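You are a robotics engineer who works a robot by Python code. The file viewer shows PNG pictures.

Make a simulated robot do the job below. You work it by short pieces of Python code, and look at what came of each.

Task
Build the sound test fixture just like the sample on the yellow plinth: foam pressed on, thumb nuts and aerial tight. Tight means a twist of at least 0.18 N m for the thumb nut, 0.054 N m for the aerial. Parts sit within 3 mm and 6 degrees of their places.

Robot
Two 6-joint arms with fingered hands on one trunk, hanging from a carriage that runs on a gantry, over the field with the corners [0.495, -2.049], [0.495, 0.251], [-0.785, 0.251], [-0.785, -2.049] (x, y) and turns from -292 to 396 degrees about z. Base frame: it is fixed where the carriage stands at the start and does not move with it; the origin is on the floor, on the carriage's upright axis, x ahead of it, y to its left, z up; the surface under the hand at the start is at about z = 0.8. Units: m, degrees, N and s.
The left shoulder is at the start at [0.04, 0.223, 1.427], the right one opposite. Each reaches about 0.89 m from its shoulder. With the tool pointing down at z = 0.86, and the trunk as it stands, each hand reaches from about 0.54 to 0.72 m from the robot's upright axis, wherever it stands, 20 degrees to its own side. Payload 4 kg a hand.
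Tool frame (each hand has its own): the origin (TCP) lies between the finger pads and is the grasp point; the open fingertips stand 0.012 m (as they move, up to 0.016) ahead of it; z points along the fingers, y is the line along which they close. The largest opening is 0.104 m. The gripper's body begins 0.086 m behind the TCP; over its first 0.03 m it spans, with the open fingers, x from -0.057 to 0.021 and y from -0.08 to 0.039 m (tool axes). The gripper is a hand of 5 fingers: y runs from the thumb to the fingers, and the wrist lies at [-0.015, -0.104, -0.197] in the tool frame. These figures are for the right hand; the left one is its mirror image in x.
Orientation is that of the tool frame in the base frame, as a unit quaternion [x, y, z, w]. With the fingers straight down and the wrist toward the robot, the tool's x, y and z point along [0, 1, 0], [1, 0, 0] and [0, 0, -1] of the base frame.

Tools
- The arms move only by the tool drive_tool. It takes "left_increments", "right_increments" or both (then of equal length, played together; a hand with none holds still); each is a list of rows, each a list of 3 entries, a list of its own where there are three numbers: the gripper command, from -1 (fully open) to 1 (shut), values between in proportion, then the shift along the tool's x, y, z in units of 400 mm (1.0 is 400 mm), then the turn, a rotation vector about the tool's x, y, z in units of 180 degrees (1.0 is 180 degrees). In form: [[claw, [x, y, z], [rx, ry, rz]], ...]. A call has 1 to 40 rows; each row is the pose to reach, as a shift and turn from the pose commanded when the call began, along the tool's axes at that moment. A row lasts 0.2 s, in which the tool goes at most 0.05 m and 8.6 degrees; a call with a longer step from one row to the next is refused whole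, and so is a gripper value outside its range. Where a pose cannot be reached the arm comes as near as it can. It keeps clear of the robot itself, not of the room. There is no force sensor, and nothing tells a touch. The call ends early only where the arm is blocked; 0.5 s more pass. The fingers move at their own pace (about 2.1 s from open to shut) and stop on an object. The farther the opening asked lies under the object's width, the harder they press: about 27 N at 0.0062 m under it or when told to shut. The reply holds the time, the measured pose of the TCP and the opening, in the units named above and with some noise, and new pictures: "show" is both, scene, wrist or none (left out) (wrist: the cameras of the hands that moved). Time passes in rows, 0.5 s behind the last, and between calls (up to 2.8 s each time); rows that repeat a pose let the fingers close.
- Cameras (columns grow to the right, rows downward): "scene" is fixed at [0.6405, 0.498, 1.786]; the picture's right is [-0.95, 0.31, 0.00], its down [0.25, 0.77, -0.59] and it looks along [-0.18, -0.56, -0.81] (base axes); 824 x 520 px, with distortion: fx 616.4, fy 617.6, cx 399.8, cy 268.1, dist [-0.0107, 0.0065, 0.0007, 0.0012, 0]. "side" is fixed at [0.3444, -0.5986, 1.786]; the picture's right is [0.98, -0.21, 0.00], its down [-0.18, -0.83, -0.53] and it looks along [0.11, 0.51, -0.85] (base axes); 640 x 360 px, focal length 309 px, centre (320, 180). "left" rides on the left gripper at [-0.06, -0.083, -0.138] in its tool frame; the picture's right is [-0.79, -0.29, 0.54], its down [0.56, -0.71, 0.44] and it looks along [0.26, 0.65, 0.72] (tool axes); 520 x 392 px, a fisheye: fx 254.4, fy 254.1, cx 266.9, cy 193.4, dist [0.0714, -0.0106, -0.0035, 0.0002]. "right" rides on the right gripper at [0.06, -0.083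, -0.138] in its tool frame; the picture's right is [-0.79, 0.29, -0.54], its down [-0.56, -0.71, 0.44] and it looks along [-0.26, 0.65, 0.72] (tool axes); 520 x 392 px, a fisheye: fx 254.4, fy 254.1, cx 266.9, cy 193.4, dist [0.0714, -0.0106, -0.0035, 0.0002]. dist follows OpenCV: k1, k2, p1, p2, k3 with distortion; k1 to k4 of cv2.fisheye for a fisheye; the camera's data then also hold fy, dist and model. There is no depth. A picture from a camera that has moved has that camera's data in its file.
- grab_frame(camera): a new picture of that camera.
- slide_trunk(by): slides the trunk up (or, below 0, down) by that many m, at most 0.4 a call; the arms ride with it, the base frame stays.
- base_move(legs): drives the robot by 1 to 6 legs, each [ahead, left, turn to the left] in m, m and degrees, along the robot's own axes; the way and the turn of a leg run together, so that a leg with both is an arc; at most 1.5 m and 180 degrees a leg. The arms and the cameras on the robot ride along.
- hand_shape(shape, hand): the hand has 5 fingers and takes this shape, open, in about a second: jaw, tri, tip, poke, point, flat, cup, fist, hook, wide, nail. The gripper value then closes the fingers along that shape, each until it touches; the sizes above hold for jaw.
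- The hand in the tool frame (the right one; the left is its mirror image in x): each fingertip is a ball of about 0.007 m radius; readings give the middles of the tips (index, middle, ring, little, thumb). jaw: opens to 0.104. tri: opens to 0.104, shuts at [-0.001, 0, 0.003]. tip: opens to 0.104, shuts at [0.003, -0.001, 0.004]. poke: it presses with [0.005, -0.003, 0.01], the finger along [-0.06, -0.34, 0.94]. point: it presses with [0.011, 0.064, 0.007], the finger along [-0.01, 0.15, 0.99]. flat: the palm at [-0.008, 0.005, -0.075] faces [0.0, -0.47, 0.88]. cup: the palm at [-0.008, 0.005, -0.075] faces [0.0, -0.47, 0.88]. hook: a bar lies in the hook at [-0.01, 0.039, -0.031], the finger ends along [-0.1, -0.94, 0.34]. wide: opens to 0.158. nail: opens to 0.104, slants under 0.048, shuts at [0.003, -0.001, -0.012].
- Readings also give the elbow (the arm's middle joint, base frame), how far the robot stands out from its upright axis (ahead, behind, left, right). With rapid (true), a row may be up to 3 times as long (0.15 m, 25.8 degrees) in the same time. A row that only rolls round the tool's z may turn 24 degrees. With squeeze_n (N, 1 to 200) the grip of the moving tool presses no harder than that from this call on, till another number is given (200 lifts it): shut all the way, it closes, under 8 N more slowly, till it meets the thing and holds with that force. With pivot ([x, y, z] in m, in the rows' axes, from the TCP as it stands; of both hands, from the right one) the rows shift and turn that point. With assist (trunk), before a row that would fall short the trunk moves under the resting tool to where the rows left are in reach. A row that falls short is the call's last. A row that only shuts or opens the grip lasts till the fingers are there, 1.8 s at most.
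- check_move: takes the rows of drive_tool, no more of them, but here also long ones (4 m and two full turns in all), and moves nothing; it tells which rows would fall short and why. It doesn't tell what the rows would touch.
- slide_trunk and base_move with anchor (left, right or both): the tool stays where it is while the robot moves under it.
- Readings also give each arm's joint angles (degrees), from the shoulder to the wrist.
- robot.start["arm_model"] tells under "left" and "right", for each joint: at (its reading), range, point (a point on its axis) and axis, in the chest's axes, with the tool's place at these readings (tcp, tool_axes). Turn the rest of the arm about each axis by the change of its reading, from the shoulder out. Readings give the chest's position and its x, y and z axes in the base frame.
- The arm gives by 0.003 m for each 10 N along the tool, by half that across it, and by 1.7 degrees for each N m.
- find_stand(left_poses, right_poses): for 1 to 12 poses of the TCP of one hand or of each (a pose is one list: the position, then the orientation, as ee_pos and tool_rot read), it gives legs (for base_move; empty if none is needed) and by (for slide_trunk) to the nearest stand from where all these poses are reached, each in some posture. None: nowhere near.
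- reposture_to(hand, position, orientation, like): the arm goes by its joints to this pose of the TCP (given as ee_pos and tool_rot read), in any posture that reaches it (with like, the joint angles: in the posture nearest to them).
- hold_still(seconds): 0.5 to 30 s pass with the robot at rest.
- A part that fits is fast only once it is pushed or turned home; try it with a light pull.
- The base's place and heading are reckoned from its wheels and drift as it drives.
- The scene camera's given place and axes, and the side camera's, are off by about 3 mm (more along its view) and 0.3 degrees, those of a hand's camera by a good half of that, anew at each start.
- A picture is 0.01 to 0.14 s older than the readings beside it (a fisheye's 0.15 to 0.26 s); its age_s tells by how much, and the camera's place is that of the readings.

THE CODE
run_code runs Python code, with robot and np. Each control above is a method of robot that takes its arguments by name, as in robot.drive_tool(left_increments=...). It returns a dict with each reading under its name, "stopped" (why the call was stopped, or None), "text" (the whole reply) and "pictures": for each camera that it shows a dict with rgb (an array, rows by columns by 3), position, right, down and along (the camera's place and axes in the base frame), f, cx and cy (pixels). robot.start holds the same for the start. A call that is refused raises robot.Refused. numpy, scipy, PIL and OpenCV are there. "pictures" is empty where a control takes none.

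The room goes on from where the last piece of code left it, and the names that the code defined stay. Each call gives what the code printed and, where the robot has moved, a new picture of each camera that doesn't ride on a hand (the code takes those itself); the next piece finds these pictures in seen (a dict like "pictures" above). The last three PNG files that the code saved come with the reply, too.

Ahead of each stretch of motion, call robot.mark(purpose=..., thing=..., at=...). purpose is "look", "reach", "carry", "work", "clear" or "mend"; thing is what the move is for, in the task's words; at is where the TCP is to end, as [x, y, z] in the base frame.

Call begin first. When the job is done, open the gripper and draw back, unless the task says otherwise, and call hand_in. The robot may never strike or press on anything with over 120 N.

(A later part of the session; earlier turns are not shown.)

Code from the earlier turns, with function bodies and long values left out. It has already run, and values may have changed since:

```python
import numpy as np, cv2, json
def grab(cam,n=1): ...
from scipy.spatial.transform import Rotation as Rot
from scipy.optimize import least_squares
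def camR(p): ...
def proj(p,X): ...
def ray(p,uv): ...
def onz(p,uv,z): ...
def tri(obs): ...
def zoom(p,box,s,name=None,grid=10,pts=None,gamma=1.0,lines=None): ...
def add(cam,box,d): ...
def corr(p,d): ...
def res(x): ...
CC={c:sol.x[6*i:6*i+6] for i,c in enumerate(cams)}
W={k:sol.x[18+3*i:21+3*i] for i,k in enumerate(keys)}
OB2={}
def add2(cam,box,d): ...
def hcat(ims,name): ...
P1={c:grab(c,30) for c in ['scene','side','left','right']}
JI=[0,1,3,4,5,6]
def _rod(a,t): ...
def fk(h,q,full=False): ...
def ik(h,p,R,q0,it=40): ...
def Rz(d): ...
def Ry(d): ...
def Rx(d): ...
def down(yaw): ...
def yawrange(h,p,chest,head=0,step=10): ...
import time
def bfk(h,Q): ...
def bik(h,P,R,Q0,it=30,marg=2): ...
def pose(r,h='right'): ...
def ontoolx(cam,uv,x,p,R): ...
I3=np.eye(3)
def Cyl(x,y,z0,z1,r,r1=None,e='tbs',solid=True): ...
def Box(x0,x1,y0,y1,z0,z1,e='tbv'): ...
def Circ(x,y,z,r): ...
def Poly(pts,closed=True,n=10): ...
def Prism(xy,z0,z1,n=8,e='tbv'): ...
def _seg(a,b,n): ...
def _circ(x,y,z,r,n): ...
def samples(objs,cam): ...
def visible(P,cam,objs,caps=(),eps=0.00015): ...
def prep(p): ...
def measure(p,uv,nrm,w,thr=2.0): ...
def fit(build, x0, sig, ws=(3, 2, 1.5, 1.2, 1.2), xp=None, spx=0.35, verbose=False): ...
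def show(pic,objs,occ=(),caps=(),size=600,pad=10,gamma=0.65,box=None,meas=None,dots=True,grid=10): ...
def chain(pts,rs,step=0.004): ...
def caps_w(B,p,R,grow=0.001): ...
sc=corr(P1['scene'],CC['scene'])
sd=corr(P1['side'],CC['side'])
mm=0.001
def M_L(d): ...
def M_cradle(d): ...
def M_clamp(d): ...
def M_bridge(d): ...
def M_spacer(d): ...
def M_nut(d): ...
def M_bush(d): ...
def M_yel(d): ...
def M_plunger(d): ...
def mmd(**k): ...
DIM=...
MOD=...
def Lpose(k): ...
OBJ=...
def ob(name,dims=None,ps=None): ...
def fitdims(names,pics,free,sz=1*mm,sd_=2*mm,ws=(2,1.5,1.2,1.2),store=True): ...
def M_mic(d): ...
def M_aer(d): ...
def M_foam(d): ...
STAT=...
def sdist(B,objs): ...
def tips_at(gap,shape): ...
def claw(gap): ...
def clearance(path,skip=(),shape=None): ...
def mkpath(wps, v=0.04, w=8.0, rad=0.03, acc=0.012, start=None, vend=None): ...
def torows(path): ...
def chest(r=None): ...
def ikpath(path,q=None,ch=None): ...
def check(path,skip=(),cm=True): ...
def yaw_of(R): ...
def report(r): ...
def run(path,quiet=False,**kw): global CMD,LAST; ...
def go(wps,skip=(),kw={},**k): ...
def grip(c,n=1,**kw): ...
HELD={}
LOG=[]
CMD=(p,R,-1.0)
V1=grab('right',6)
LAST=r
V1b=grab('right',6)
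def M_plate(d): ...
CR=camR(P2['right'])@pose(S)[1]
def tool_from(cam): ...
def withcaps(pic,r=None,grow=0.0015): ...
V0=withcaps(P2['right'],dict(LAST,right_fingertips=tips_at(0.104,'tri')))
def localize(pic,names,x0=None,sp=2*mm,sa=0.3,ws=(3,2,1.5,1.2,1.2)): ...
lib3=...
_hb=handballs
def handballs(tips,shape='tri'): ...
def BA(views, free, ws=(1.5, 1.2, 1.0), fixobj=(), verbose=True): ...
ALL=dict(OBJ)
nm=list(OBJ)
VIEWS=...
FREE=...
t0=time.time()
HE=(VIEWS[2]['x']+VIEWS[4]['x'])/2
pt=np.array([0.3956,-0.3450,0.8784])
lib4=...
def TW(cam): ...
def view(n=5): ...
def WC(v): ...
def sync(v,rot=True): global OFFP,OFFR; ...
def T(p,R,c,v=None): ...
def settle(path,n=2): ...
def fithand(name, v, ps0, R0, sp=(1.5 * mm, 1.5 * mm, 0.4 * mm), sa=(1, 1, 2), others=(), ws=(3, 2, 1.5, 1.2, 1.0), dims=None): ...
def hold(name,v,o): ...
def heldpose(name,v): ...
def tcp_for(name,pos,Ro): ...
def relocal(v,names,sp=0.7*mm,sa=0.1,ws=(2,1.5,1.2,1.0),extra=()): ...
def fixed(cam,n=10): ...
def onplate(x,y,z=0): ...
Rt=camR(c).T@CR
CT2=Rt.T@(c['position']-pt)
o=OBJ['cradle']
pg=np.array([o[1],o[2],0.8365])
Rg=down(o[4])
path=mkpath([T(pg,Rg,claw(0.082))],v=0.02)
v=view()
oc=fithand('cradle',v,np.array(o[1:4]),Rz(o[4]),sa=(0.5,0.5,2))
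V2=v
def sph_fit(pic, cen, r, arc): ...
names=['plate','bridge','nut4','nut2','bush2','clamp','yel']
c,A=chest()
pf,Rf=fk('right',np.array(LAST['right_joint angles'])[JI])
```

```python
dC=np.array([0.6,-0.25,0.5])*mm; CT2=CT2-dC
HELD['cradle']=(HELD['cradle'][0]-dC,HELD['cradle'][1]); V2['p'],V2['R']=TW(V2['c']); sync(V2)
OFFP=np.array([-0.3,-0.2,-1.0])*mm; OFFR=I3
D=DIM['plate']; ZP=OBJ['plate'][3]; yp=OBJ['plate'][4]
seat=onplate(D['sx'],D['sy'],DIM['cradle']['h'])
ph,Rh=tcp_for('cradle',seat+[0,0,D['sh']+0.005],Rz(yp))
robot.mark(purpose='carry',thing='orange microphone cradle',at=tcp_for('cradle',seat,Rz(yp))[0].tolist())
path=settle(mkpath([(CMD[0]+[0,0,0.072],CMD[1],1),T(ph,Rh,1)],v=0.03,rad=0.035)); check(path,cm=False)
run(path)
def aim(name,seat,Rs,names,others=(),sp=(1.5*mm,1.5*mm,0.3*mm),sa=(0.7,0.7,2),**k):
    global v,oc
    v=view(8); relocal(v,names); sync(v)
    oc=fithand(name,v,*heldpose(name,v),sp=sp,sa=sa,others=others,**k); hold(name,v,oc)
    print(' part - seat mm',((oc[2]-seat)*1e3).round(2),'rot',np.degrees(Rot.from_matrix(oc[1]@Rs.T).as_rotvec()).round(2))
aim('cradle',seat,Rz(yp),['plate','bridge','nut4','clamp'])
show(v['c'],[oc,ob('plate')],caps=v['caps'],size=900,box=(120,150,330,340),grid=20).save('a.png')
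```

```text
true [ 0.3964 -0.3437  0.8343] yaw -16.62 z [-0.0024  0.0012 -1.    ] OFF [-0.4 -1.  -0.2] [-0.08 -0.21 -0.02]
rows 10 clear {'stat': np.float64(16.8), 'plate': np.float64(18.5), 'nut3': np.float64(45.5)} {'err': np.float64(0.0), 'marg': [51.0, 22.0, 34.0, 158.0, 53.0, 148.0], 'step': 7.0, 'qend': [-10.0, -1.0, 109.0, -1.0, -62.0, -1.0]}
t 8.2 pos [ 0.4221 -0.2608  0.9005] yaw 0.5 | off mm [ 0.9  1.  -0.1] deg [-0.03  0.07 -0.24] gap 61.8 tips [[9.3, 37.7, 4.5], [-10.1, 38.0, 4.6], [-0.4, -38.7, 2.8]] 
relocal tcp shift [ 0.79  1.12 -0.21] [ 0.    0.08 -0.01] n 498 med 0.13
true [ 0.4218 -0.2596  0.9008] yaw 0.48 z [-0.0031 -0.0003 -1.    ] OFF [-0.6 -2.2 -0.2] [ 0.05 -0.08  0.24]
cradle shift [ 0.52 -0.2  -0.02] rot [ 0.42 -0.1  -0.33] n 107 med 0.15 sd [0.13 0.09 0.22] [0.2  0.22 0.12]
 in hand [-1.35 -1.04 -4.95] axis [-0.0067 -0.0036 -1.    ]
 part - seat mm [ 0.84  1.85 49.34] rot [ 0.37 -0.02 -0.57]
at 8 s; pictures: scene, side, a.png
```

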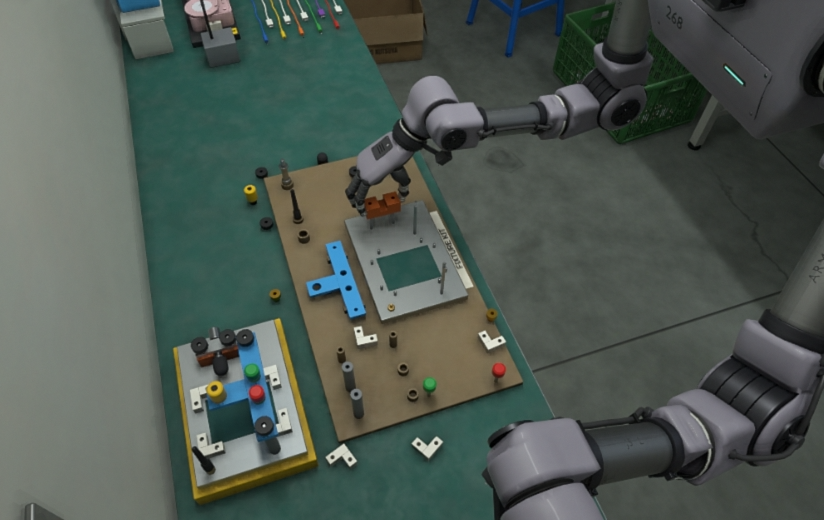

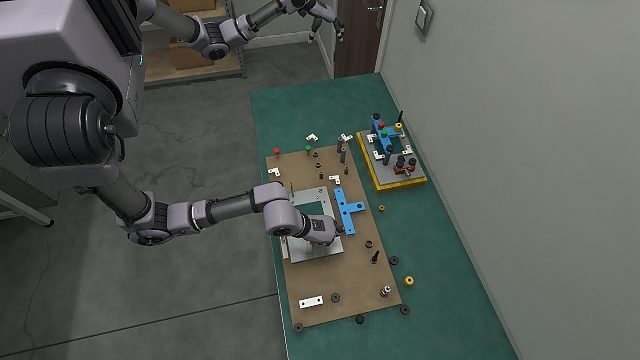

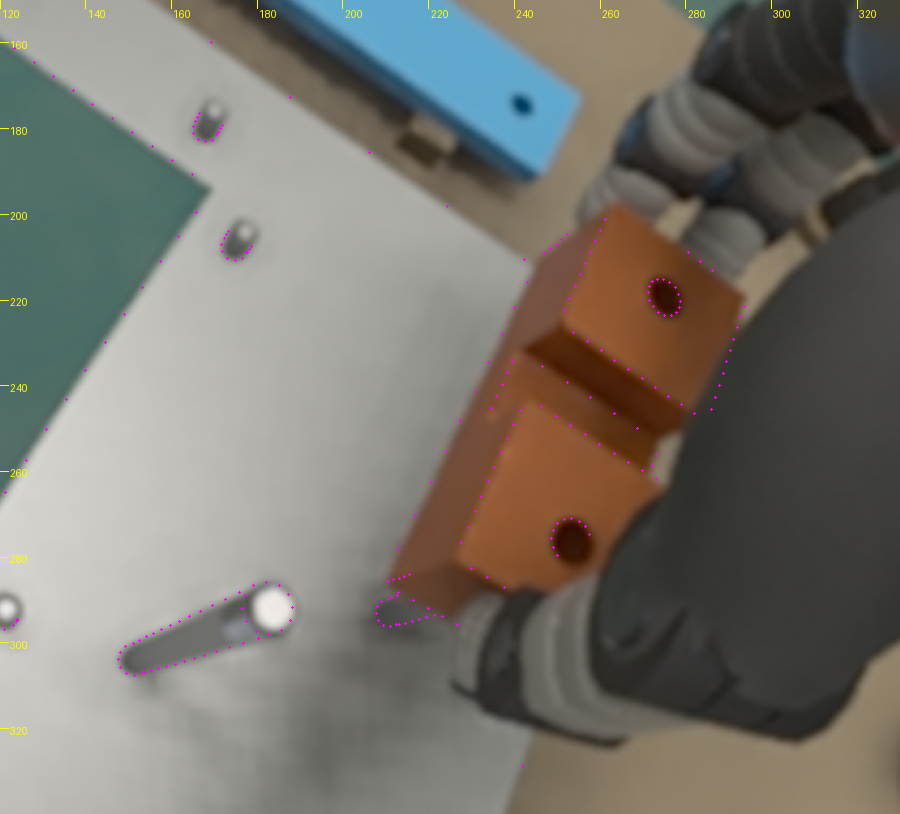

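```python
def to(name,pos,Ro,v=None,c=1):
    p,R=tcp_for(name,pos,Ro); return T(p,R,c,v)
run(settle(mkpath([to('cradle',seat+[0,0,D['sh']+0.002],Rz(yp))],v=0.003),2))
aim('cradle',seat,Rz(yp),['plate','bridge','nut4','clamp'])
scn=fixed('scene',12)
oc2=fithand('cradle',dict(c=scn,caps=v['caps']),oc[2],oc[1],sp=(1*mm,1*mm,0.2*mm),sa=(.1,.1,1),ws=(1.5,1,1))
show(scn,[oc,ob('plate')],caps=v['caps'],size=700,box=(350,180,425,240)).save('a.png')
```

```text
t 8.9 pos [ 0.4204 -0.2629  0.8989] yaw 1.3 | off mm [0.1 0.8 0.5] deg [-0.23  0.28  0.01] gap 61.8 tips [[9.3, 37.7, 4.5], [-10.1, 38.0, 4.6], [-0.4, -38.7, 2.8]] 
relocal tcp shift [-0.21  0.12 -0.6 ] [ 0.01  0.1  -0.02] n 507 med 0.13
true [ 0.42   -0.2618  0.8986] yaw 1.23 z [-0.0054 -0.0068 -1.    ] OFF [ 0.4 -2.  -0.2] [ 0.05 -0.2   0.06]
cradle shift [ 0.03 -0.03 -0.09] rot [ 0.1   0.05 -0.03] n 105 med 0.16 sd [0.13 0.09 0.22] [0.2  0.21 0.12]
 in hand [-1.38 -1.01 -4.86] axis [-0.0085 -0.0028 -1.    ]
 part - seat mm [-0.92 -0.31 47.09] rot [0.1  0.16 0.16]
cradle shift [-0.11 -0.31  0.  ] rot [-0.   -0.01  0.02] n 117 med 0.18 sd [0.13 0.21 0.2 ] [0.1  0.1  0.34]
at 9 s; pictures: scene, side, a.png
```

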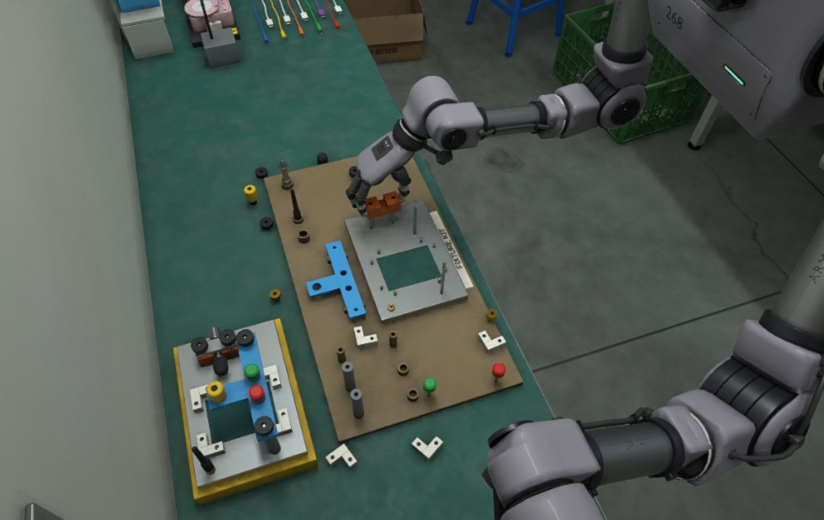

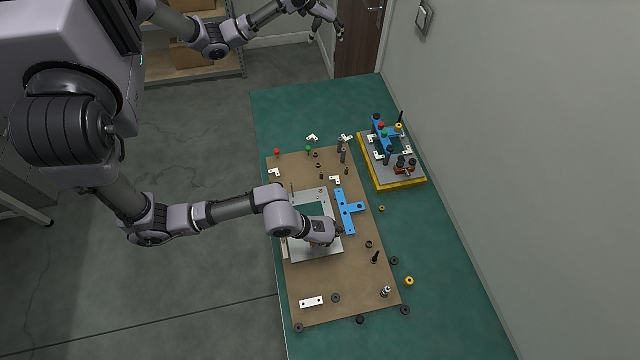

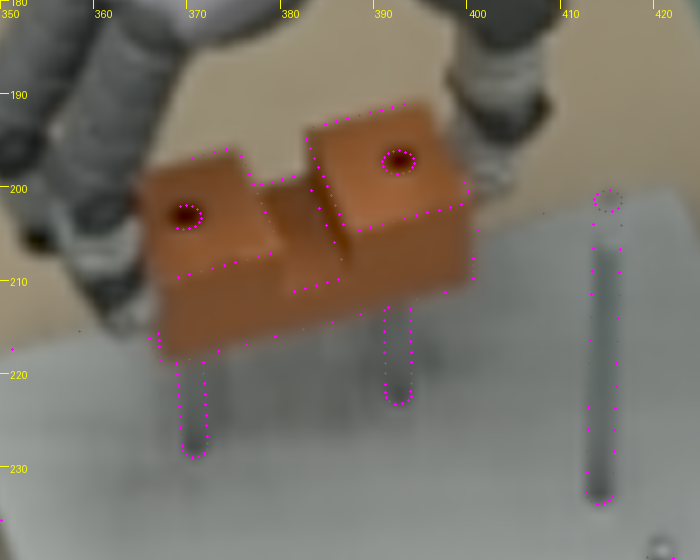

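```python
TRUE=[]
def qof(p,R,r=None):
    r=r or LAST; c,A=chest(r); return ik('right',A.T@(p-c),A.T@R,np.array(r['right_joint angles'])[JI])[0]
prev=None
for cmd,r in LOG:
    qc=qof(cmd[0],cmd[1],r); qr=np.array(r['right_joint angles'])[JI]; qe=qof(*pose(r),r)
    print('dcmd',None if prev is None else (qc-prev).round(2),'read-cmd',(qr-qc).round(2),'ee-cmd',(qe-qc).round(2)); prev=qc
print('true-cmd',(qof(v['p'],v['R'])-qc).round(2))
print('V2',(qof(V2['p'],V2['R'])-qof(*V2['cmd'][:2])).round(2))
```

```text
dcmd None read-cmd [-0.12  0.24  0.54  0.41 -0.43 -0.34] ee-cmd [ 0.06  0.2   0.33  0.18 -0.37 -0.25]
dcmd [ 1.12 -1.17 -8.75 -1.33  7.76  0.28] read-cmd [ 0.16  0.12  0.09  0.24 -0.49 -0.22] ee-cmd [ 0.31  0.07 -0.25  0.12 -0.38 -0.1 ]
dcmd [ 0.02 -0.   -0.01  0.   -0.   -0.  ] read-cmd [ 0.03  0.02  0.1   0.24 -0.39 -0.21] ee-cmd [ 0.3  -0.01 -0.24  0.04 -0.37 -0.11]
dcmd [  3.58  -9.19  12.88   6.11 -14.51 -25.27] read-cmd [ 0.15 -0.29 -0.08 -0.46 -0.18  0.15] ee-cmd [ 0.2  -0.32 -0.2  -0.45 -0.06  0.15]
dcmd [-0.16  0.4  -0.23  0.35  0.36 -0.55] read-cmd [ 0.11 -0.29  0.15 -0.31 -0.43 -0.19] ee-cmd [ 0.2  -0.33 -0.02 -0.47 -0.47 -0.16]
true-cmd [ 0.08 -0.47  0.03 -0.45 -0.3  -0.11]
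V2 [ 0.16 -0.12  0.05  0.08 -0.39 -0.18]
at 9 s; pictures: none, as the robot has not moved
```

```python
run(settle(mkpath([to('cradle',seat+[0,0.0001,D['sh']+0.0012],Rz(yp),0.002),to('cradle',seat+[0,0.0001,D['sh']-0.004],Rz(yp),0.002)],v=0.003,rad=0.0005),1))
aim('cradle',seat,Rz(yp),['plate','bridge','nut4','clamp'],sp=(1*mm,1*mm,1*mm))
```

```text
t 10.0 pos [ 0.4205 -0.2636  0.8931] yaw 1.3 | off mm [-0.8 -0.3  0.6] deg [-0.05  0.37  0.16] gap 61.8 tips [[9.3, 37.7, 4.5], [-10.1, 38.0, 4.6], [-0.4, -38.7, 2.8]] 
relocal tcp shift [-0.27 -0.48  0.99] [-0.04  0.    0.19] n 495 med 0.12
true [ 0.4205 -0.2615  0.8937] yaw 1.25 z [-0.0046 -0.0072 -1.    ] OFF [ 0.8 -1.8 -1.3] [-0.03 -0.31 -0.12]
cradle shift [ 0.1  -0.06 -0.16] rot [-0.03 -0.05  0.07] n 104 med 0.16 sd [0.17 0.12 0.3 ] [0.19 0.23 0.12]
 in hand [-1.44 -0.91 -4.7 ] axis [-0.008  -0.0036 -1.    ]
 part - seat mm [-0.29 -0.14 42.07] rot [0.05 0.07 0.24]
at 10 s; pictures: scene, side
```

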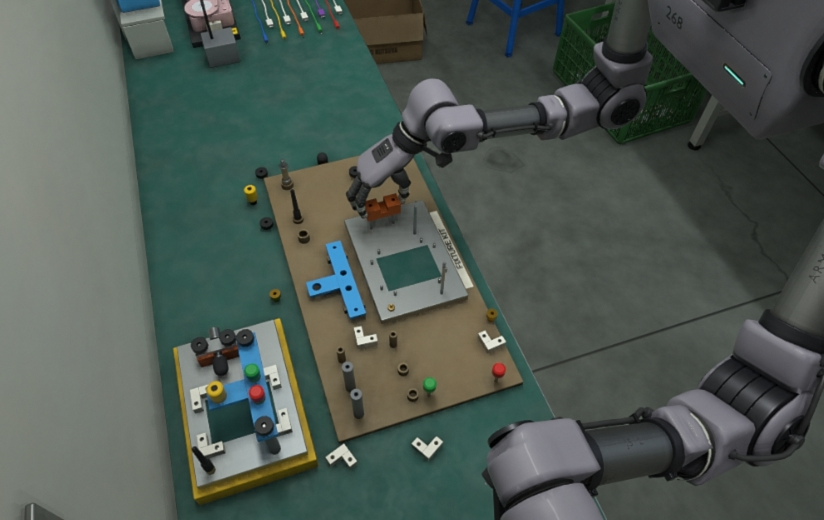

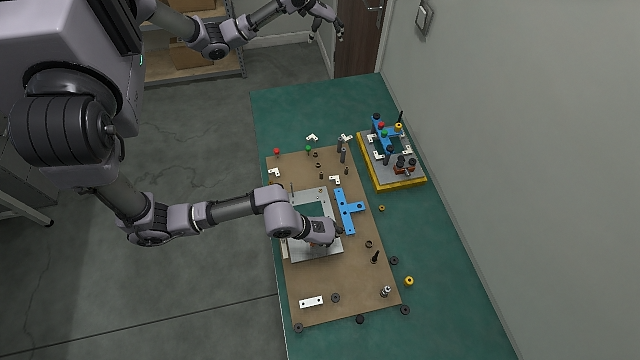

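```python
run(mkpath([to('cradle',seat+[0,0,-0.0006],Rz(yp))],v=0.009,acc=0.004))
aim('cradle',seat,Rz(yp),['plate','bridge','nut4','clamp'],sp=(1*mm,1*mm,1*mm))
show(v['c'],[oc,ob('plate')],caps=v['caps'],size=700,box=(120,150,330,340),grid=20).save('a.png')
```

```text
t 11.5 pos [ 0.4223 -0.2641  0.8509] yaw 0.8 | off mm [ 0.7 -0.9  1.1] deg [-0.16  0.11 -0.08] gap 61.4 tips [[9.3, 37.7, 4.5], [-10.1, 38.0, 4.6], [-0.4, -40.2, 2.5]] 
relocal tcp shift [ 0.21 -0.59  1.62] [-0.01 -0.01  0.06] n 466 med 0.12
true [ 0.4219 -0.2619  0.8526] yaw 0.72 z [ 0.0003 -0.0102 -0.9999] OFF [-0.3 -1.3 -2.8] [ 0.1  -0.09  0.17]
cradle shift [-0.01 -0.05 -0.34] rot [ 0.12  0.34 -0.16] n 86 med 0.18 sd [0.19 0.13 0.33] [0.23 0.26 0.16]
 in hand [-1.49 -0.92 -4.36] axis [-0.0102  0.0023 -0.9999]
 part - seat mm [ 1.05 -0.56  0.59] rot [-0.    0.12 -0.45]
at 11 s; pictures: scene, side, a.png
```

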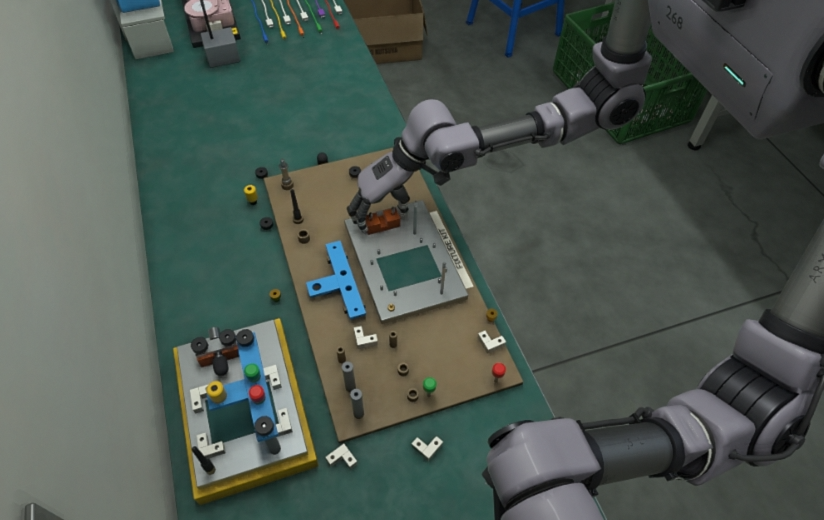

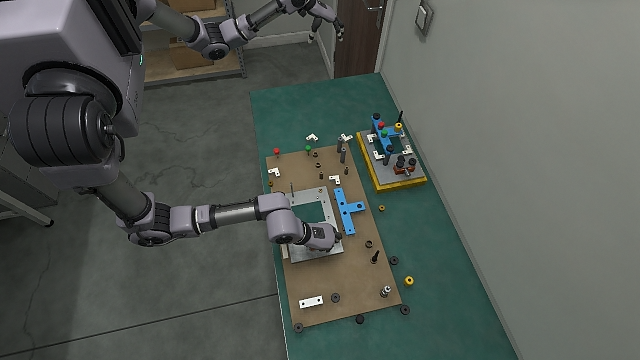

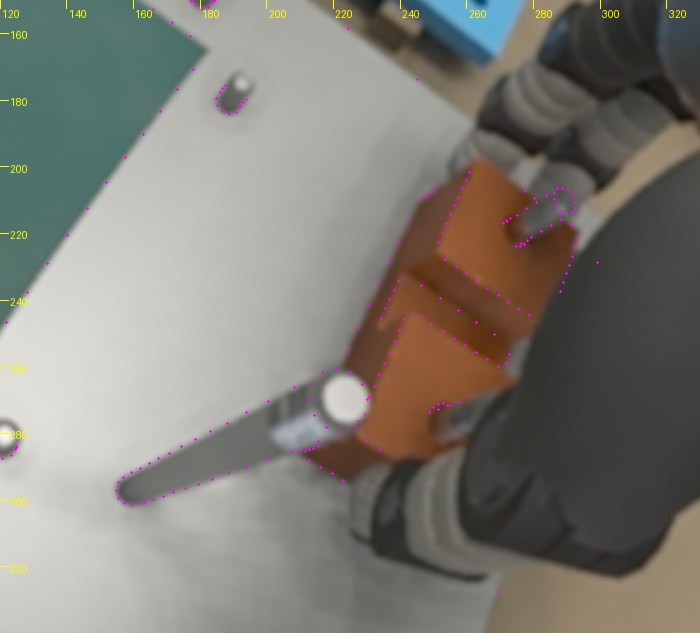

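```python
def setdown(name,pos,yaw):
    HELD.pop(name,None); OBJ[name]=[OBJ[name][0],*pos,yaw]
robot.mark(purpose='clear',thing='orange microphone cradle',at=(CMD[0]+[0,0,0.04]).tolist())
grip(claw(0.08)); setdown('cradle',seat+[0.0005,-0.0003,0],yp)
o=OBJ['foam']; pf_=np.array([o[1],o[2],0.822]); 
robot.mark(purpose='reach',thing='foam',at=pf_.tolist())
path=settle(mkpath([(CMD[0]+[0,-0.004,0.05],CMD[1],claw(0.08)),T(pf_+[0,0,0.045],down(-12),claw(0.040))],rad=0.04),1); check(path,cm=False)
run(path)
v=view(8); relocal(v,['plate','nut1','nut2','nut3','yel','bridge','clamp']); sync(v); V3=v
show(v['c'],[ob(k) for k in('mic','foam','aer','nut1','yel','nut2','nut3')],caps=v['caps'],size=1200,box=(60,40,340,320),grid=20).save('a.png')
```

```text
t 13.0 pos [ 0.4229 -0.2646  0.85  ] yaw 0.8 | off mm [ 1.3 -1.4  0.2] deg [-0.08  0.03 -0.08] gap 79.9 tips [[9.8, 46.7, 3.1], [-10.0, 47.0, 3.2], [-0.2, -49.1, 3.4]] 
rows 12 clear {'cradle': np.float64(4.5), 'plate': np.float64(9.7), 'foam': np.float64(32.0)} {'err': np.float64(0.0), 'marg': [56.0, 22.0, 37.0, 140.0, 55.0, 162.0], 'step': 6.0, 'qend': [3.0, 29.0, 77.0, 24.0, -45.0, 8.0]}
t 15.9 pos [ 0.4838 -0.5058  0.8655] yaw -11.8 | off mm [-0.6 -2.5  1.3] deg [0.23 0.06 0.06] gap 40.8 tips [[7.6, 27.2, 4.1], [-9.7, 26.8, 2.7], [-0.9, -27.6, 3.0]] 
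relocal tcp shift [ 0.67  0.32 -0.04] [-0.15  0.05  0.03] n 310 med 0.20
true [ 0.4848 -0.5042  0.8653] yaw -11.77 z [-0.0002  0.0056 -1.    ] OFF [-0.4  0.9 -1. ] [-0.22 -0.1  -0.06]
at 16 s; pictures: scene, side, a.png
```

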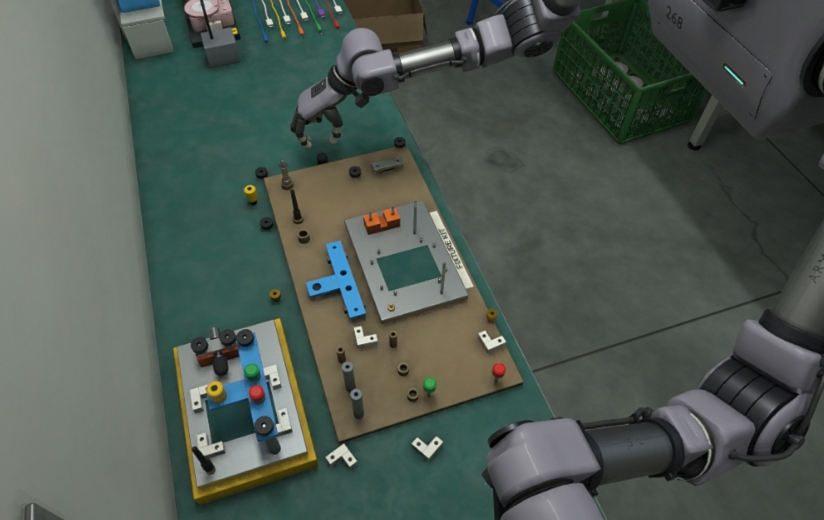

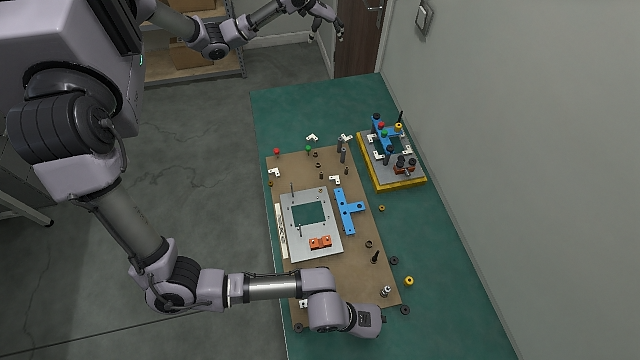

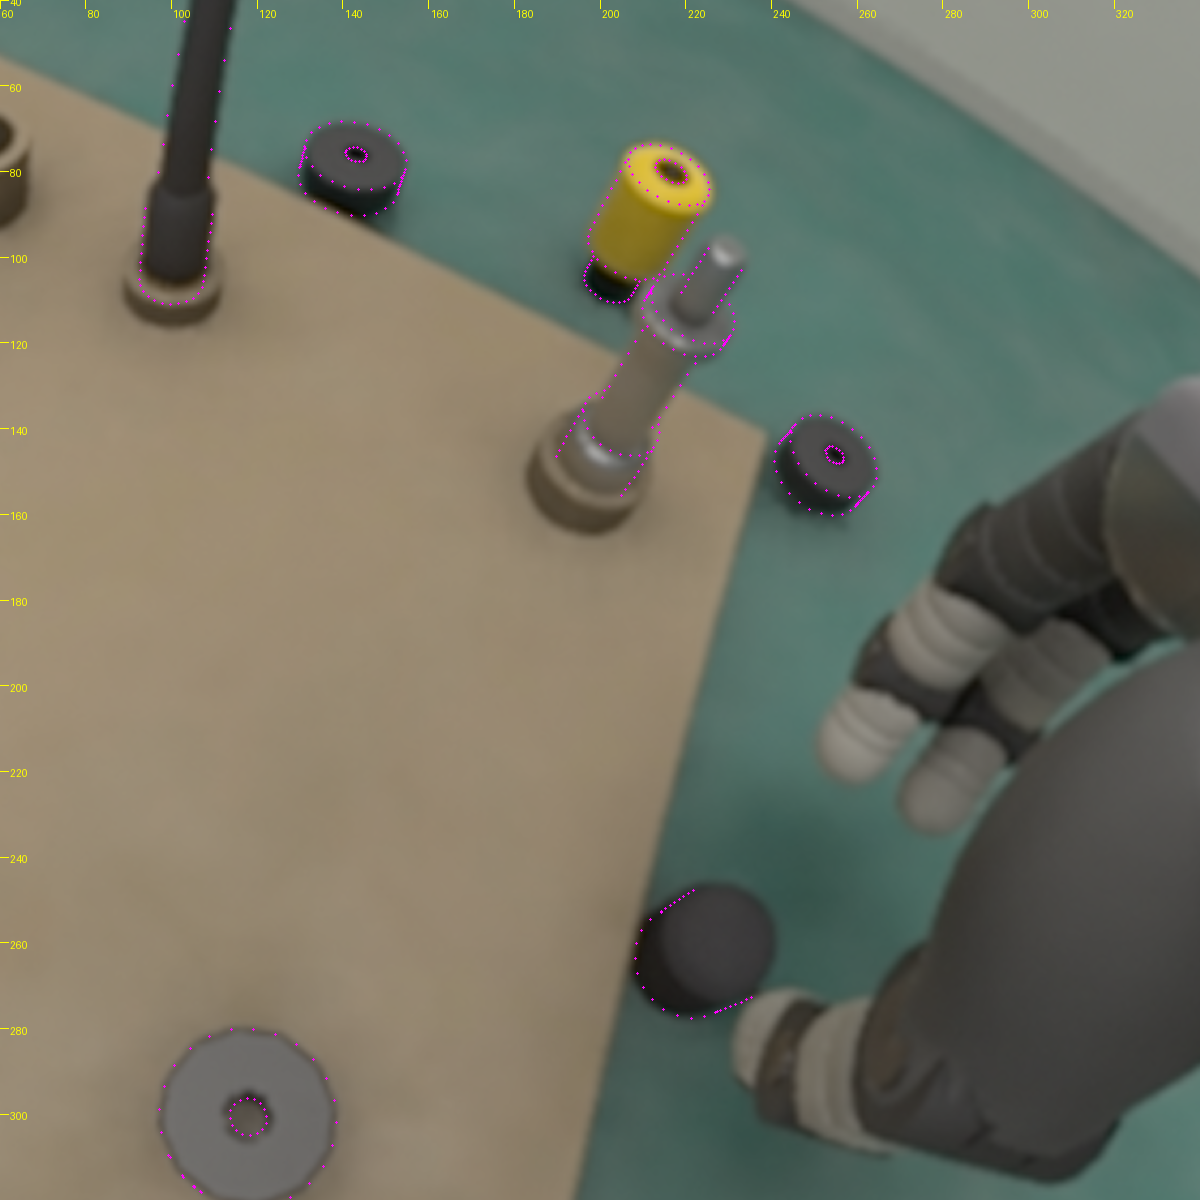

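```python
lib5=r'''
def Dome(x,y,z,r,rho,n=15): return dict(k='dome',x=x,y=y,z=z-rho,rd=r-rho,rho=rho,n=n)
_samples0=samples
def samples(objs,cam):
    Ps=[];Ts=[]
    for prims,R,t in objs:
        rest=[p for p in prims if p['k']!='dome']
        P,T_=_samples0([(rest,R,t)],cam); Ps.append(P); Ts.append(T_)
        for p in prims:
            if p['k']=='dome':
                c=np.array([p['x'],p['y'],p['z']]); d=R.T@(cam-t)-c; D=np.linalg.norm(d); d/=D
                e1=np.cross([0,0,1.],d); e1/=np.linalg.norm(e1); e2=np.cross(d,e1)
                a=(np.arange(p['n'])+0.5)*np.pi/p['n']; u=np.cos(a)[:,None]*e1+np.sin(a)[:,None]*e2
                h=u*[1,1,0]; h/=np.linalg.norm(h,axis=1)[:,None]
                Ps.append((c+p['rd']*h+p['rho']*u)@R.T+t); Ts.append(np.cross(d,u)@R.T)
    return np.vstack(Ps),np.vstack(Ts)
def M_foam(d): return [Cyl(0,0,-d['H'],-d['h'],d['r'],e='sb'),Dome(0,0,0,d['r'],d['h'],21)]
def M_mic(d): return [Cyl(0,0,-d['h1'],-0.002,d['r1'],e='sb'),Dome(0,0,0,d['r1'],0.002,7),Cyl(0,0,-d['h2'],-d['h1'],d['r2']),Cyl(0,0,-d['h3'],-d['h2'],d['r3'],e='s'),Cyl(0,0,-d['H'],-d['h3'],d['r4'],e='ts')]
def M_aer(d): return [Cyl(0,0,-d['h'],-0.003,d['r1'],d['r0'],e='s'),Dome(0,0,0,d['r0'],0.003,7),Cyl(0,0,-d['H'],-d['h']-0.001,d['r'],e='s')]
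def M_plunger(d): return [Cyl(0,0,-d['h'],-d['ro'],d['r'],e='sb'),Dome(0,0,0,d['r'],d['ro']),Cyl(0,0,-d['H'],-d['h'],d['r2'],e='sb')]
def M_yel(d): return [Cyl(0,0,-d['h'],-d['ro'],d['r'],e='sb'),Dome(0,0,0,d['r'],d['ro']),Cyl(0,0,-d['H'],-d['h'],d['r2'],e='sb'),Circ(0,0,0,d['hr'])]
def M_rings(d):
    return [Cyl(0,0,-d['h'],0,d['r'],e='tbs')]
MOD.update(foam=M_foam,mic=M_mic,aer=M_aer,plunger=M_plunger,yel=M_yel,ringm=M_rings,ringa=M_rings,ringy=M_rings,ringb=M_rings,tube=M_rings)
'''
open('lib5.py','w').write(lib5); exec(lib5)
DIM['plunger']['ro']=3*mm; DIM['yel']['ro']=2*mm; DIM['foam'].update(mmd(h=7,H=28,r=11.3)); DIM['mic'].update(mmd(h1=16,h2=19,r2=9,r1=3.7,h3=52,r3=6.3,r4=9,H=75))
DIM.update(ringm=mmd(h=11,r=12),ringa=mmd(h=7,r=10),ringy=mmd(h=18,r=11.5),ringb=mmd(h=13,r=10),tube=mmd(h=38,r=6.5))
for k,o in dict(ringm=['ringm',0.5754,-0.4485,0.825,0],ringa=['ringa',0.5758,-0.3454,0.821,0],ringy=['ringy',*onz(sc,(302.6,233.2),0.832),0],ringb1=['ringb',*onz(sc,(402.7,367.3),0.827),0],ringb2=['ringb',*onz(sc,(412.3,393.2),0.827),0],tube1=['tube',*W['tube1'],0],tube2=['tube',*W['tube2'],0]).items():
    OBJ[k]=o; ALL[k]=o; nm.append(k)
STAT[0][0][5:]=[]
ALL['cradle2']=OBJ['cradle']
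def addview(v,names=None,rename={}):
    base=v['c']; pic=dict(base); pic['caps']=v['caps']
    VIEWS.append(dict(pic=pic,x=np.zeros(6),names=[rename.get(k,k) for k in (names or OBJ) if k not in HELD],sp=1*mm,sa=0.15))
addview(V3,rename={'cradle':'cradle2'})
for vv in VIEWS[:5]: vv['names']=nm
FREE.update(foam=['r','h'],mic=['r1','h1','h2','r2','r3','h3','r4'],aer=['r0','r1','r','h'],plunger=list(DIM['plunger']),yel=list(DIM['yel']),ringm=['h','r'],ringa=['h','r'],ringy=['h','r'],ringb=['h','r'],tube=['h','r'])
BA(VIEWS,FREE,ws=(2.5,1.5,1.2,1.0),verbose=False)
for t in('foam','mic','aer','yel','ringm','ringa','nut'): print(t,' '.join('%s=%.1f'%(f,DIM[t][f]*1e3) for f in DIM[t]))
for k in('foam','mic','aer','ringm','ringa','nut1','nut3','plate'): print(k,np.array(OBJ[k][1:]))
c=corr(VIEWS[5]['pic'],VIEWS[5]['x']); print(TW(c)[0]); scn=corr(VIEWS[0]['pic'],VIEWS[0]['x'])
hcat([show(c,[ob('mic'),ob('ringm')],size=600,pad=5),show(c,[ob('foam')],size=400,pad=5),show(scn,[ob('mic'),ob('ringm')],size=600,pad=5)],'a.png')
```

```text
foam h=8.5 H=28.0 r=11.6
mic h1=16.8 r1=4.3 h2=17.7 r2=9.5 h3=52.5 r3=6.3 H=75.0 r4=8.1
aer h=65.0 H=88.0 r0=3.5 r1=5.4 r=7.0
yel h=28.8 H=42.3 r=11.1 r2=7.3 hr=4.3 ro=1.1
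ringm h=10.8 r=13.1
ringa h=6.8 r=11.2
nut h=8.8 H=15.0 r=13.2 r2=7.0 hr=2.7
foam [ 0.4851 -0.501   0.8281  0.0003]
mic [ 0.5761 -0.4473  0.8899  0.0005]
aer [ 0.5759 -0.3455  0.9037 -0.0001]
ringm [ 0.5759 -0.4472  0.8251  0.0009]
ringa [ 0.5758 -0.3456  0.821   0.0011]
nut1 [ 0.622  -0.5049  0.8164 -0.0012]
nut3 [ 0.429  -0.4308  0.828  -0.0003]
plate [ 0.4037 -0.1784  0.8307  0.0814]
[ 0.4847 -0.5043  0.8655]
at 16 s; pictures: a.png
```

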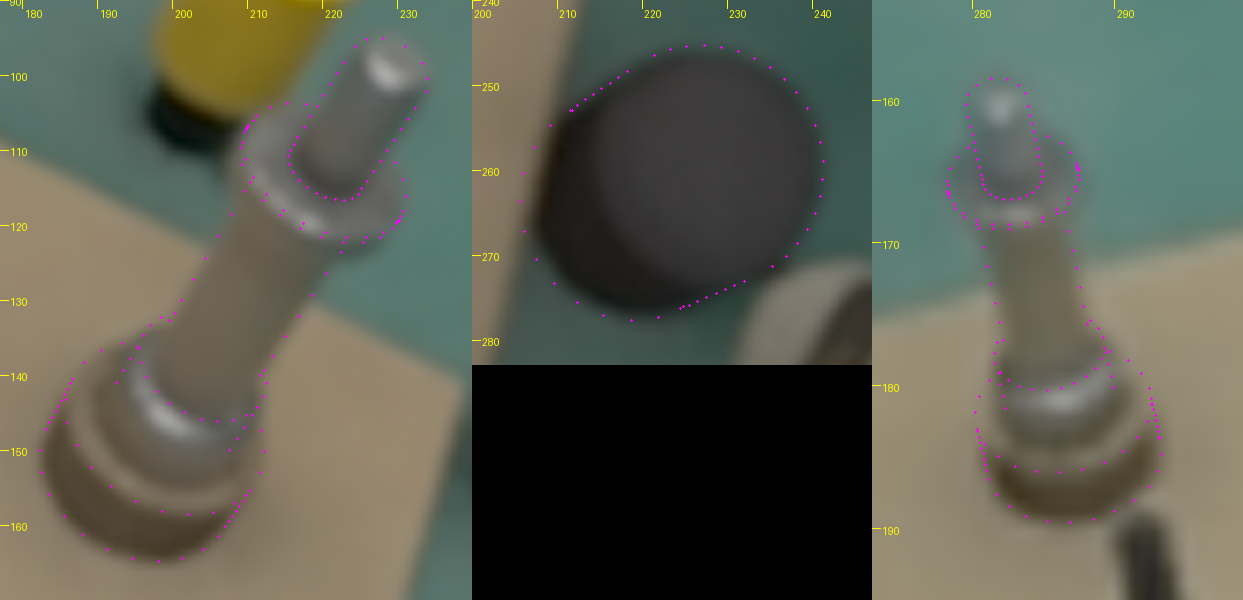

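```python
DIM['mic'].update(mmd(h2=19.8,r4=8.8)); DIM['foam']['H']=26.5*mm
print([onz(c,uv,0.814) for uv in[(238.5,141),(194.6,319)]])
sdn=corr(VIEWS[1]['pic'],VIEWS[1]['x']); r0=corr(VIEWS[2]['pic'],VIEWS[2]['x'])
for k in('nM','nP','nF','nN','g','r','y','aer','PB','PC','PA','LBa'):
    o=OB2[k]; print(k,tri([({'scene':scn,'side':sdn,'right':r0}[a],uv) for a,uv in o.items() if a!='left']))
RM=Rx(-90)  # mic z -> +y
def bs(x):
    cr=(M_cradle(DIM['cradle']),I3,x[:3]); mi=(M_mic(DIM['mic'])[2:],RM,x[:3]+[0,x[3],x[4]]); fo=(M_foam(DIM['foam']),RM,x[:3]+[0,x[5],x[4]])
    cl=(M_clamp(DIM['clamp']),I3,x[:3]+[0,0,x[6]]); n=[(M_nut(DIM['nut']),I3,x[:3]+[s*0.023,0,x[7]]) for s in(-1,1)]
    return [cr,mi,fo,cl]+n
br=[([Box(0.703,0.734,-0.036,0.14,0.925,0.95,e='')],I3,np.zeros(3))]
x,inf=fit(lambda x:[(q,bs(x),br,()) for q in(scn,sdn,r0)],[0.7727,-0.0615,0.877,0.036,-0.007,0.046,0.007,0.023],[2*mm]*8,ws=(2,1.5,1.2,1,1))
print(x,inf['sd'])
hcat([show(scn,bs(x),br,size=700,pad=5),show(r0,bs(x),br,size=600,pad=5)],'a.png')
```

```text
[array([ 0.6194, -0.4856,  0.814 ]), array([ 0.4333, -0.4871,  0.814 ])]
nM (array([ 0.717 , -0.0235,  0.9493]), [[-0.3, -0.3], [-0.1, -0.5], [0.0, 0.8]])
nP (array([0.7177, 0.1262, 0.9471]), [[-0.7, -0.0], [-0.3, 0.0]])
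nF (array([ 0.7951, -0.0633,  0.9009]), [[-0.4, -0.1], [-0.2, -0.4], [0.3, 0.6]])
nN (array([ 0.7488, -0.0629,  0.9015]), [[-0.3, -0.2], [-0.1, -0.5], [0.2, 0.7]])
g (array([0.7171, 0.0397, 0.9561]), [[-0.5, -0.0], [-0.2, 0.0]])
r (array([0.7172, 0.0763, 0.9565]), [[-0.7, -0.0], [-0.3, 0.0]])
y (array([0.7731, 0.0544, 0.963 ]), [[-0.5, -0.0], [-0.2, 0.0]])
aer (array([0.816 , 0.1275, 0.944 ]), [[-0.2, -0.0], [-0.1, 0.0]])
PB (array([ 0.672 , -0.1037,  0.8516]), [[-0.6, -0.3], [-0.2, -0.6], [0.1, 0.9]])
PC (array([0.6708, 0.146 , 0.8511]), [[-0.2, 0.3], [-0.3, 0.1], [0.4, -0.2]])
PA (array([ 0.841 , -0.1039,  0.8498]), [[-0.6, -0.1], [-0.3, 0.0]])
LBa (array([0.6918, 0.0207, 0.8686]), [[-0.1, 0.1], [-0.2, -0.2], [0.5, 0.3]])
[ 0.7713 -0.0629  0.8796  0.0377 -0.0063  0.0485  0.0081  0.0234] [0.0001 0.0001 0.0002 0.0003 0.0002 0.0002 0.0003 0.0002]
at 16 s; pictures: a.png
```

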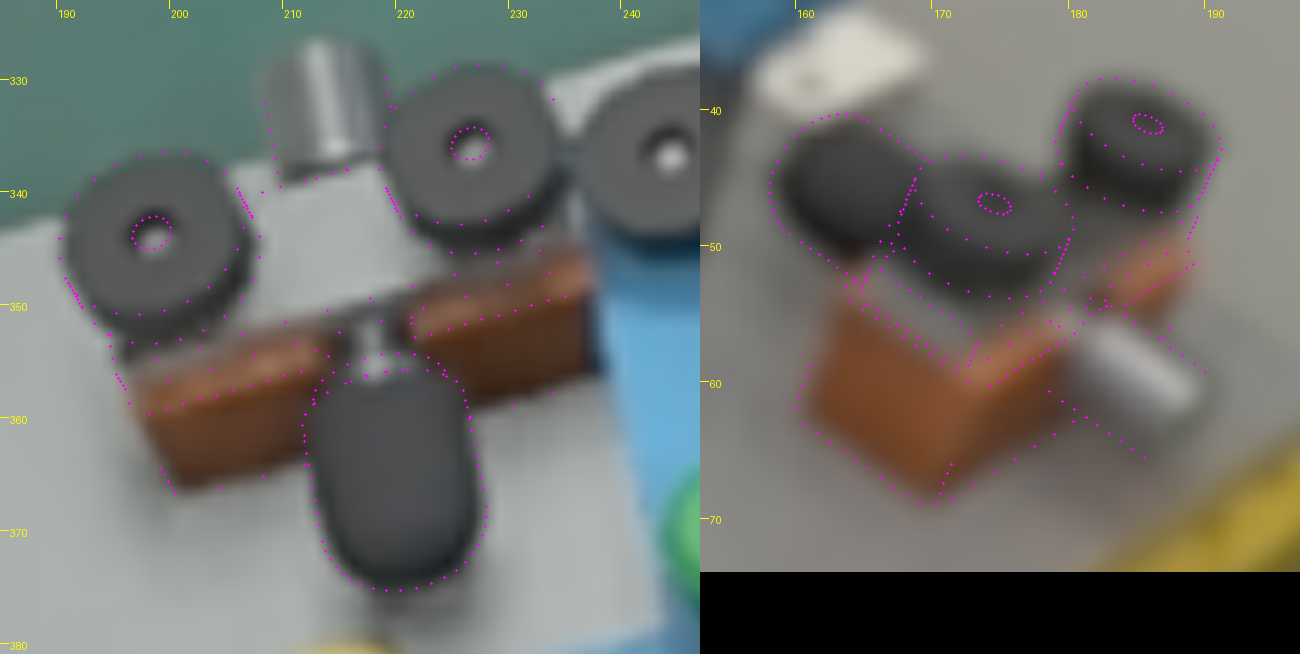

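```python
ZP=OBJ['plate'][3]; yp=OBJ['plate'][4]
V3['c']=c; V3['p'],V3['R']=TW(c); sync(V3); OFFR=I3
o=OBJ['foam']; Rg=down(-8); pg=np.array([o[1],o[2],0.8185])-Rg@np.array([-0.001,0,0])
path=mkpath([T(pg,Rg,claw(0.036))],v=0.018); check(path,cm=False); run(path)
grip(1,squeeze_n=25)
v=view(8); relocal(v,['nut2','nut3','yel','ringm','ringa','aer','nut1']); sync(v)
oc=fithand('foam',v,np.array(o[1:4]),I3,sa=(1,1,0.01),others=(fixed('scene'),)); hold('foam',v,oc)
show(v['c'],[oc],caps=v['caps'],size=700,pad=30).save('a.png')
```

```text
true [ 0.4847 -0.5043  0.8655] yaw -11.75 z [ 0.0013  0.0068 -1.    ] OFF [-0.3  1.  -1.3] [-0.29 -0.02 -0.08]
rows 4 clear {'stat': np.float64(0.6), 'foam': np.float64(7.1), 'nut3': np.float64(48.2)} {'err': np.float64(0.0), 'marg': [70.0, 49.0, 64.0, 135.0, 71.0, 166.0], 'step': 4.0, 'qend': [7.0, 26.0, 66.0, 29.0, -38.0, -4.0]}
t 17.2 pos [ 0.4846 -0.4987  0.8195] yaw -8.2 | off mm [-0.3  0.3  2.3] deg [-0.06  0.25 -0.19] gap 35.0 tips [[8.1, 24.8, 4.2], [-9.5, 24.8, 3.5], [-0.6, -25.5, 3.2]] 
t 17.9 pos [ 0.4847 -0.4987  0.8196] yaw -8.4 | off mm [-0.2  0.3  2.4] deg [-0.08  0.09 -0.35] gap 22.2 tips [[7.0, 15.9, 3.9], [-10.6, 18.7, 4.3], [0.4, -18.5, 2.2]] 
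relocal tcp shift [1.12 0.8  0.49] [-0.21 -0.05 -0.01] n 386 med 0.20
true [ 0.4855 -0.4976  0.8199] yaw -8.23 z [-0.0018 -0.0015 -1.    ] OFF [-0.6 -1.4 -2.7] [ 0.09 -0.11  0.23]
foam shift [-0.13  0.13 -0.07] rot [-0.12 -0.09  0.  ] n 35 med 0.06 sd [0.26 0.33 0.26] [0.91 0.87 0.01]
 in hand [-3.33 -0.13 -8.14] axis [ 0.0001 -0.0034 -1.    ]
at 18 s; pictures: scene, side, a.png
```

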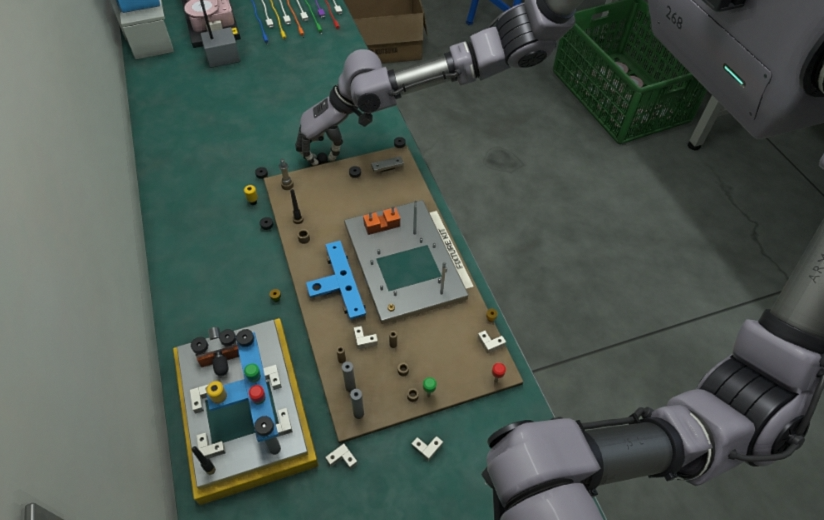

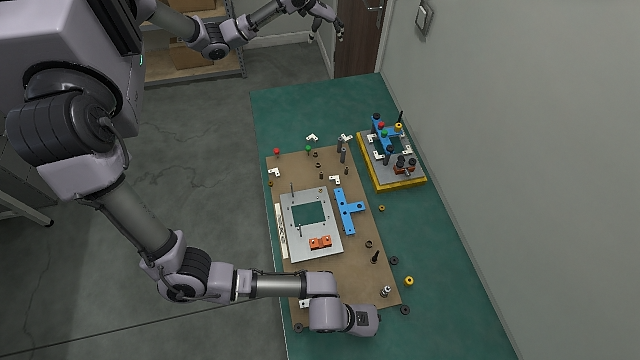

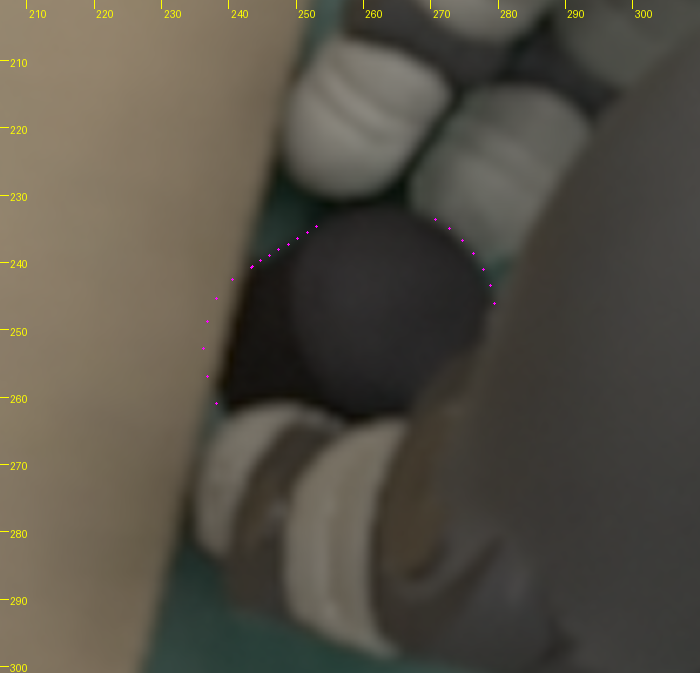

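```python
grip(1,n=2)
v=view(8); relocal(v,['nut2','nut3','yel','ringm','ringa','aer','nut1']); sync(v)
scn=fixed('scene')
oc=fithand('foam',v,np.array(o[1:4]),I3,sa=(1.5,1.5,0.01),others=(scn,)); hold('foam',v,oc)
hcat([show(v['c'],[oc],caps=v['caps'],size=600,pad=25),show(scn,[oc],caps=v['caps'],size=500,pad=10)],'a.png')
```

```text
t 18.8 pos [ 0.4843 -0.4986  0.8194] yaw -8.4 | off mm [-0.6  0.4  2.2] deg [-0.06  0.25 -0.35] gap 15.8 tips [[5.9, 10.2, 3.1], [-9.5, 17.5, 4.3], [-0.1, -13.0, 1.5]] 
relocal tcp shift [1.22 0.66 0.53] [-0.23 -0.04 -0.03] n 383 med 0.20
true [ 0.4853 -0.4976  0.8197] yaw -8.24 z [-0.0021 -0.001  -1.    ] OFF [-0.3 -1.4 -2.4] [ 0.06 -0.12  0.24]
foam shift [ 0.26 -2.27  0.54] rot [ 0.59 -0.32  0.  ] n 19 med 0.31 sd [0.4  0.53 0.34] [1.28 1.37 0.01]
 in hand [-5.59  0.87 -8.97] axis [-0.0122 -0.006  -0.9999]
at 19 s; pictures: scene, side, a.png
```

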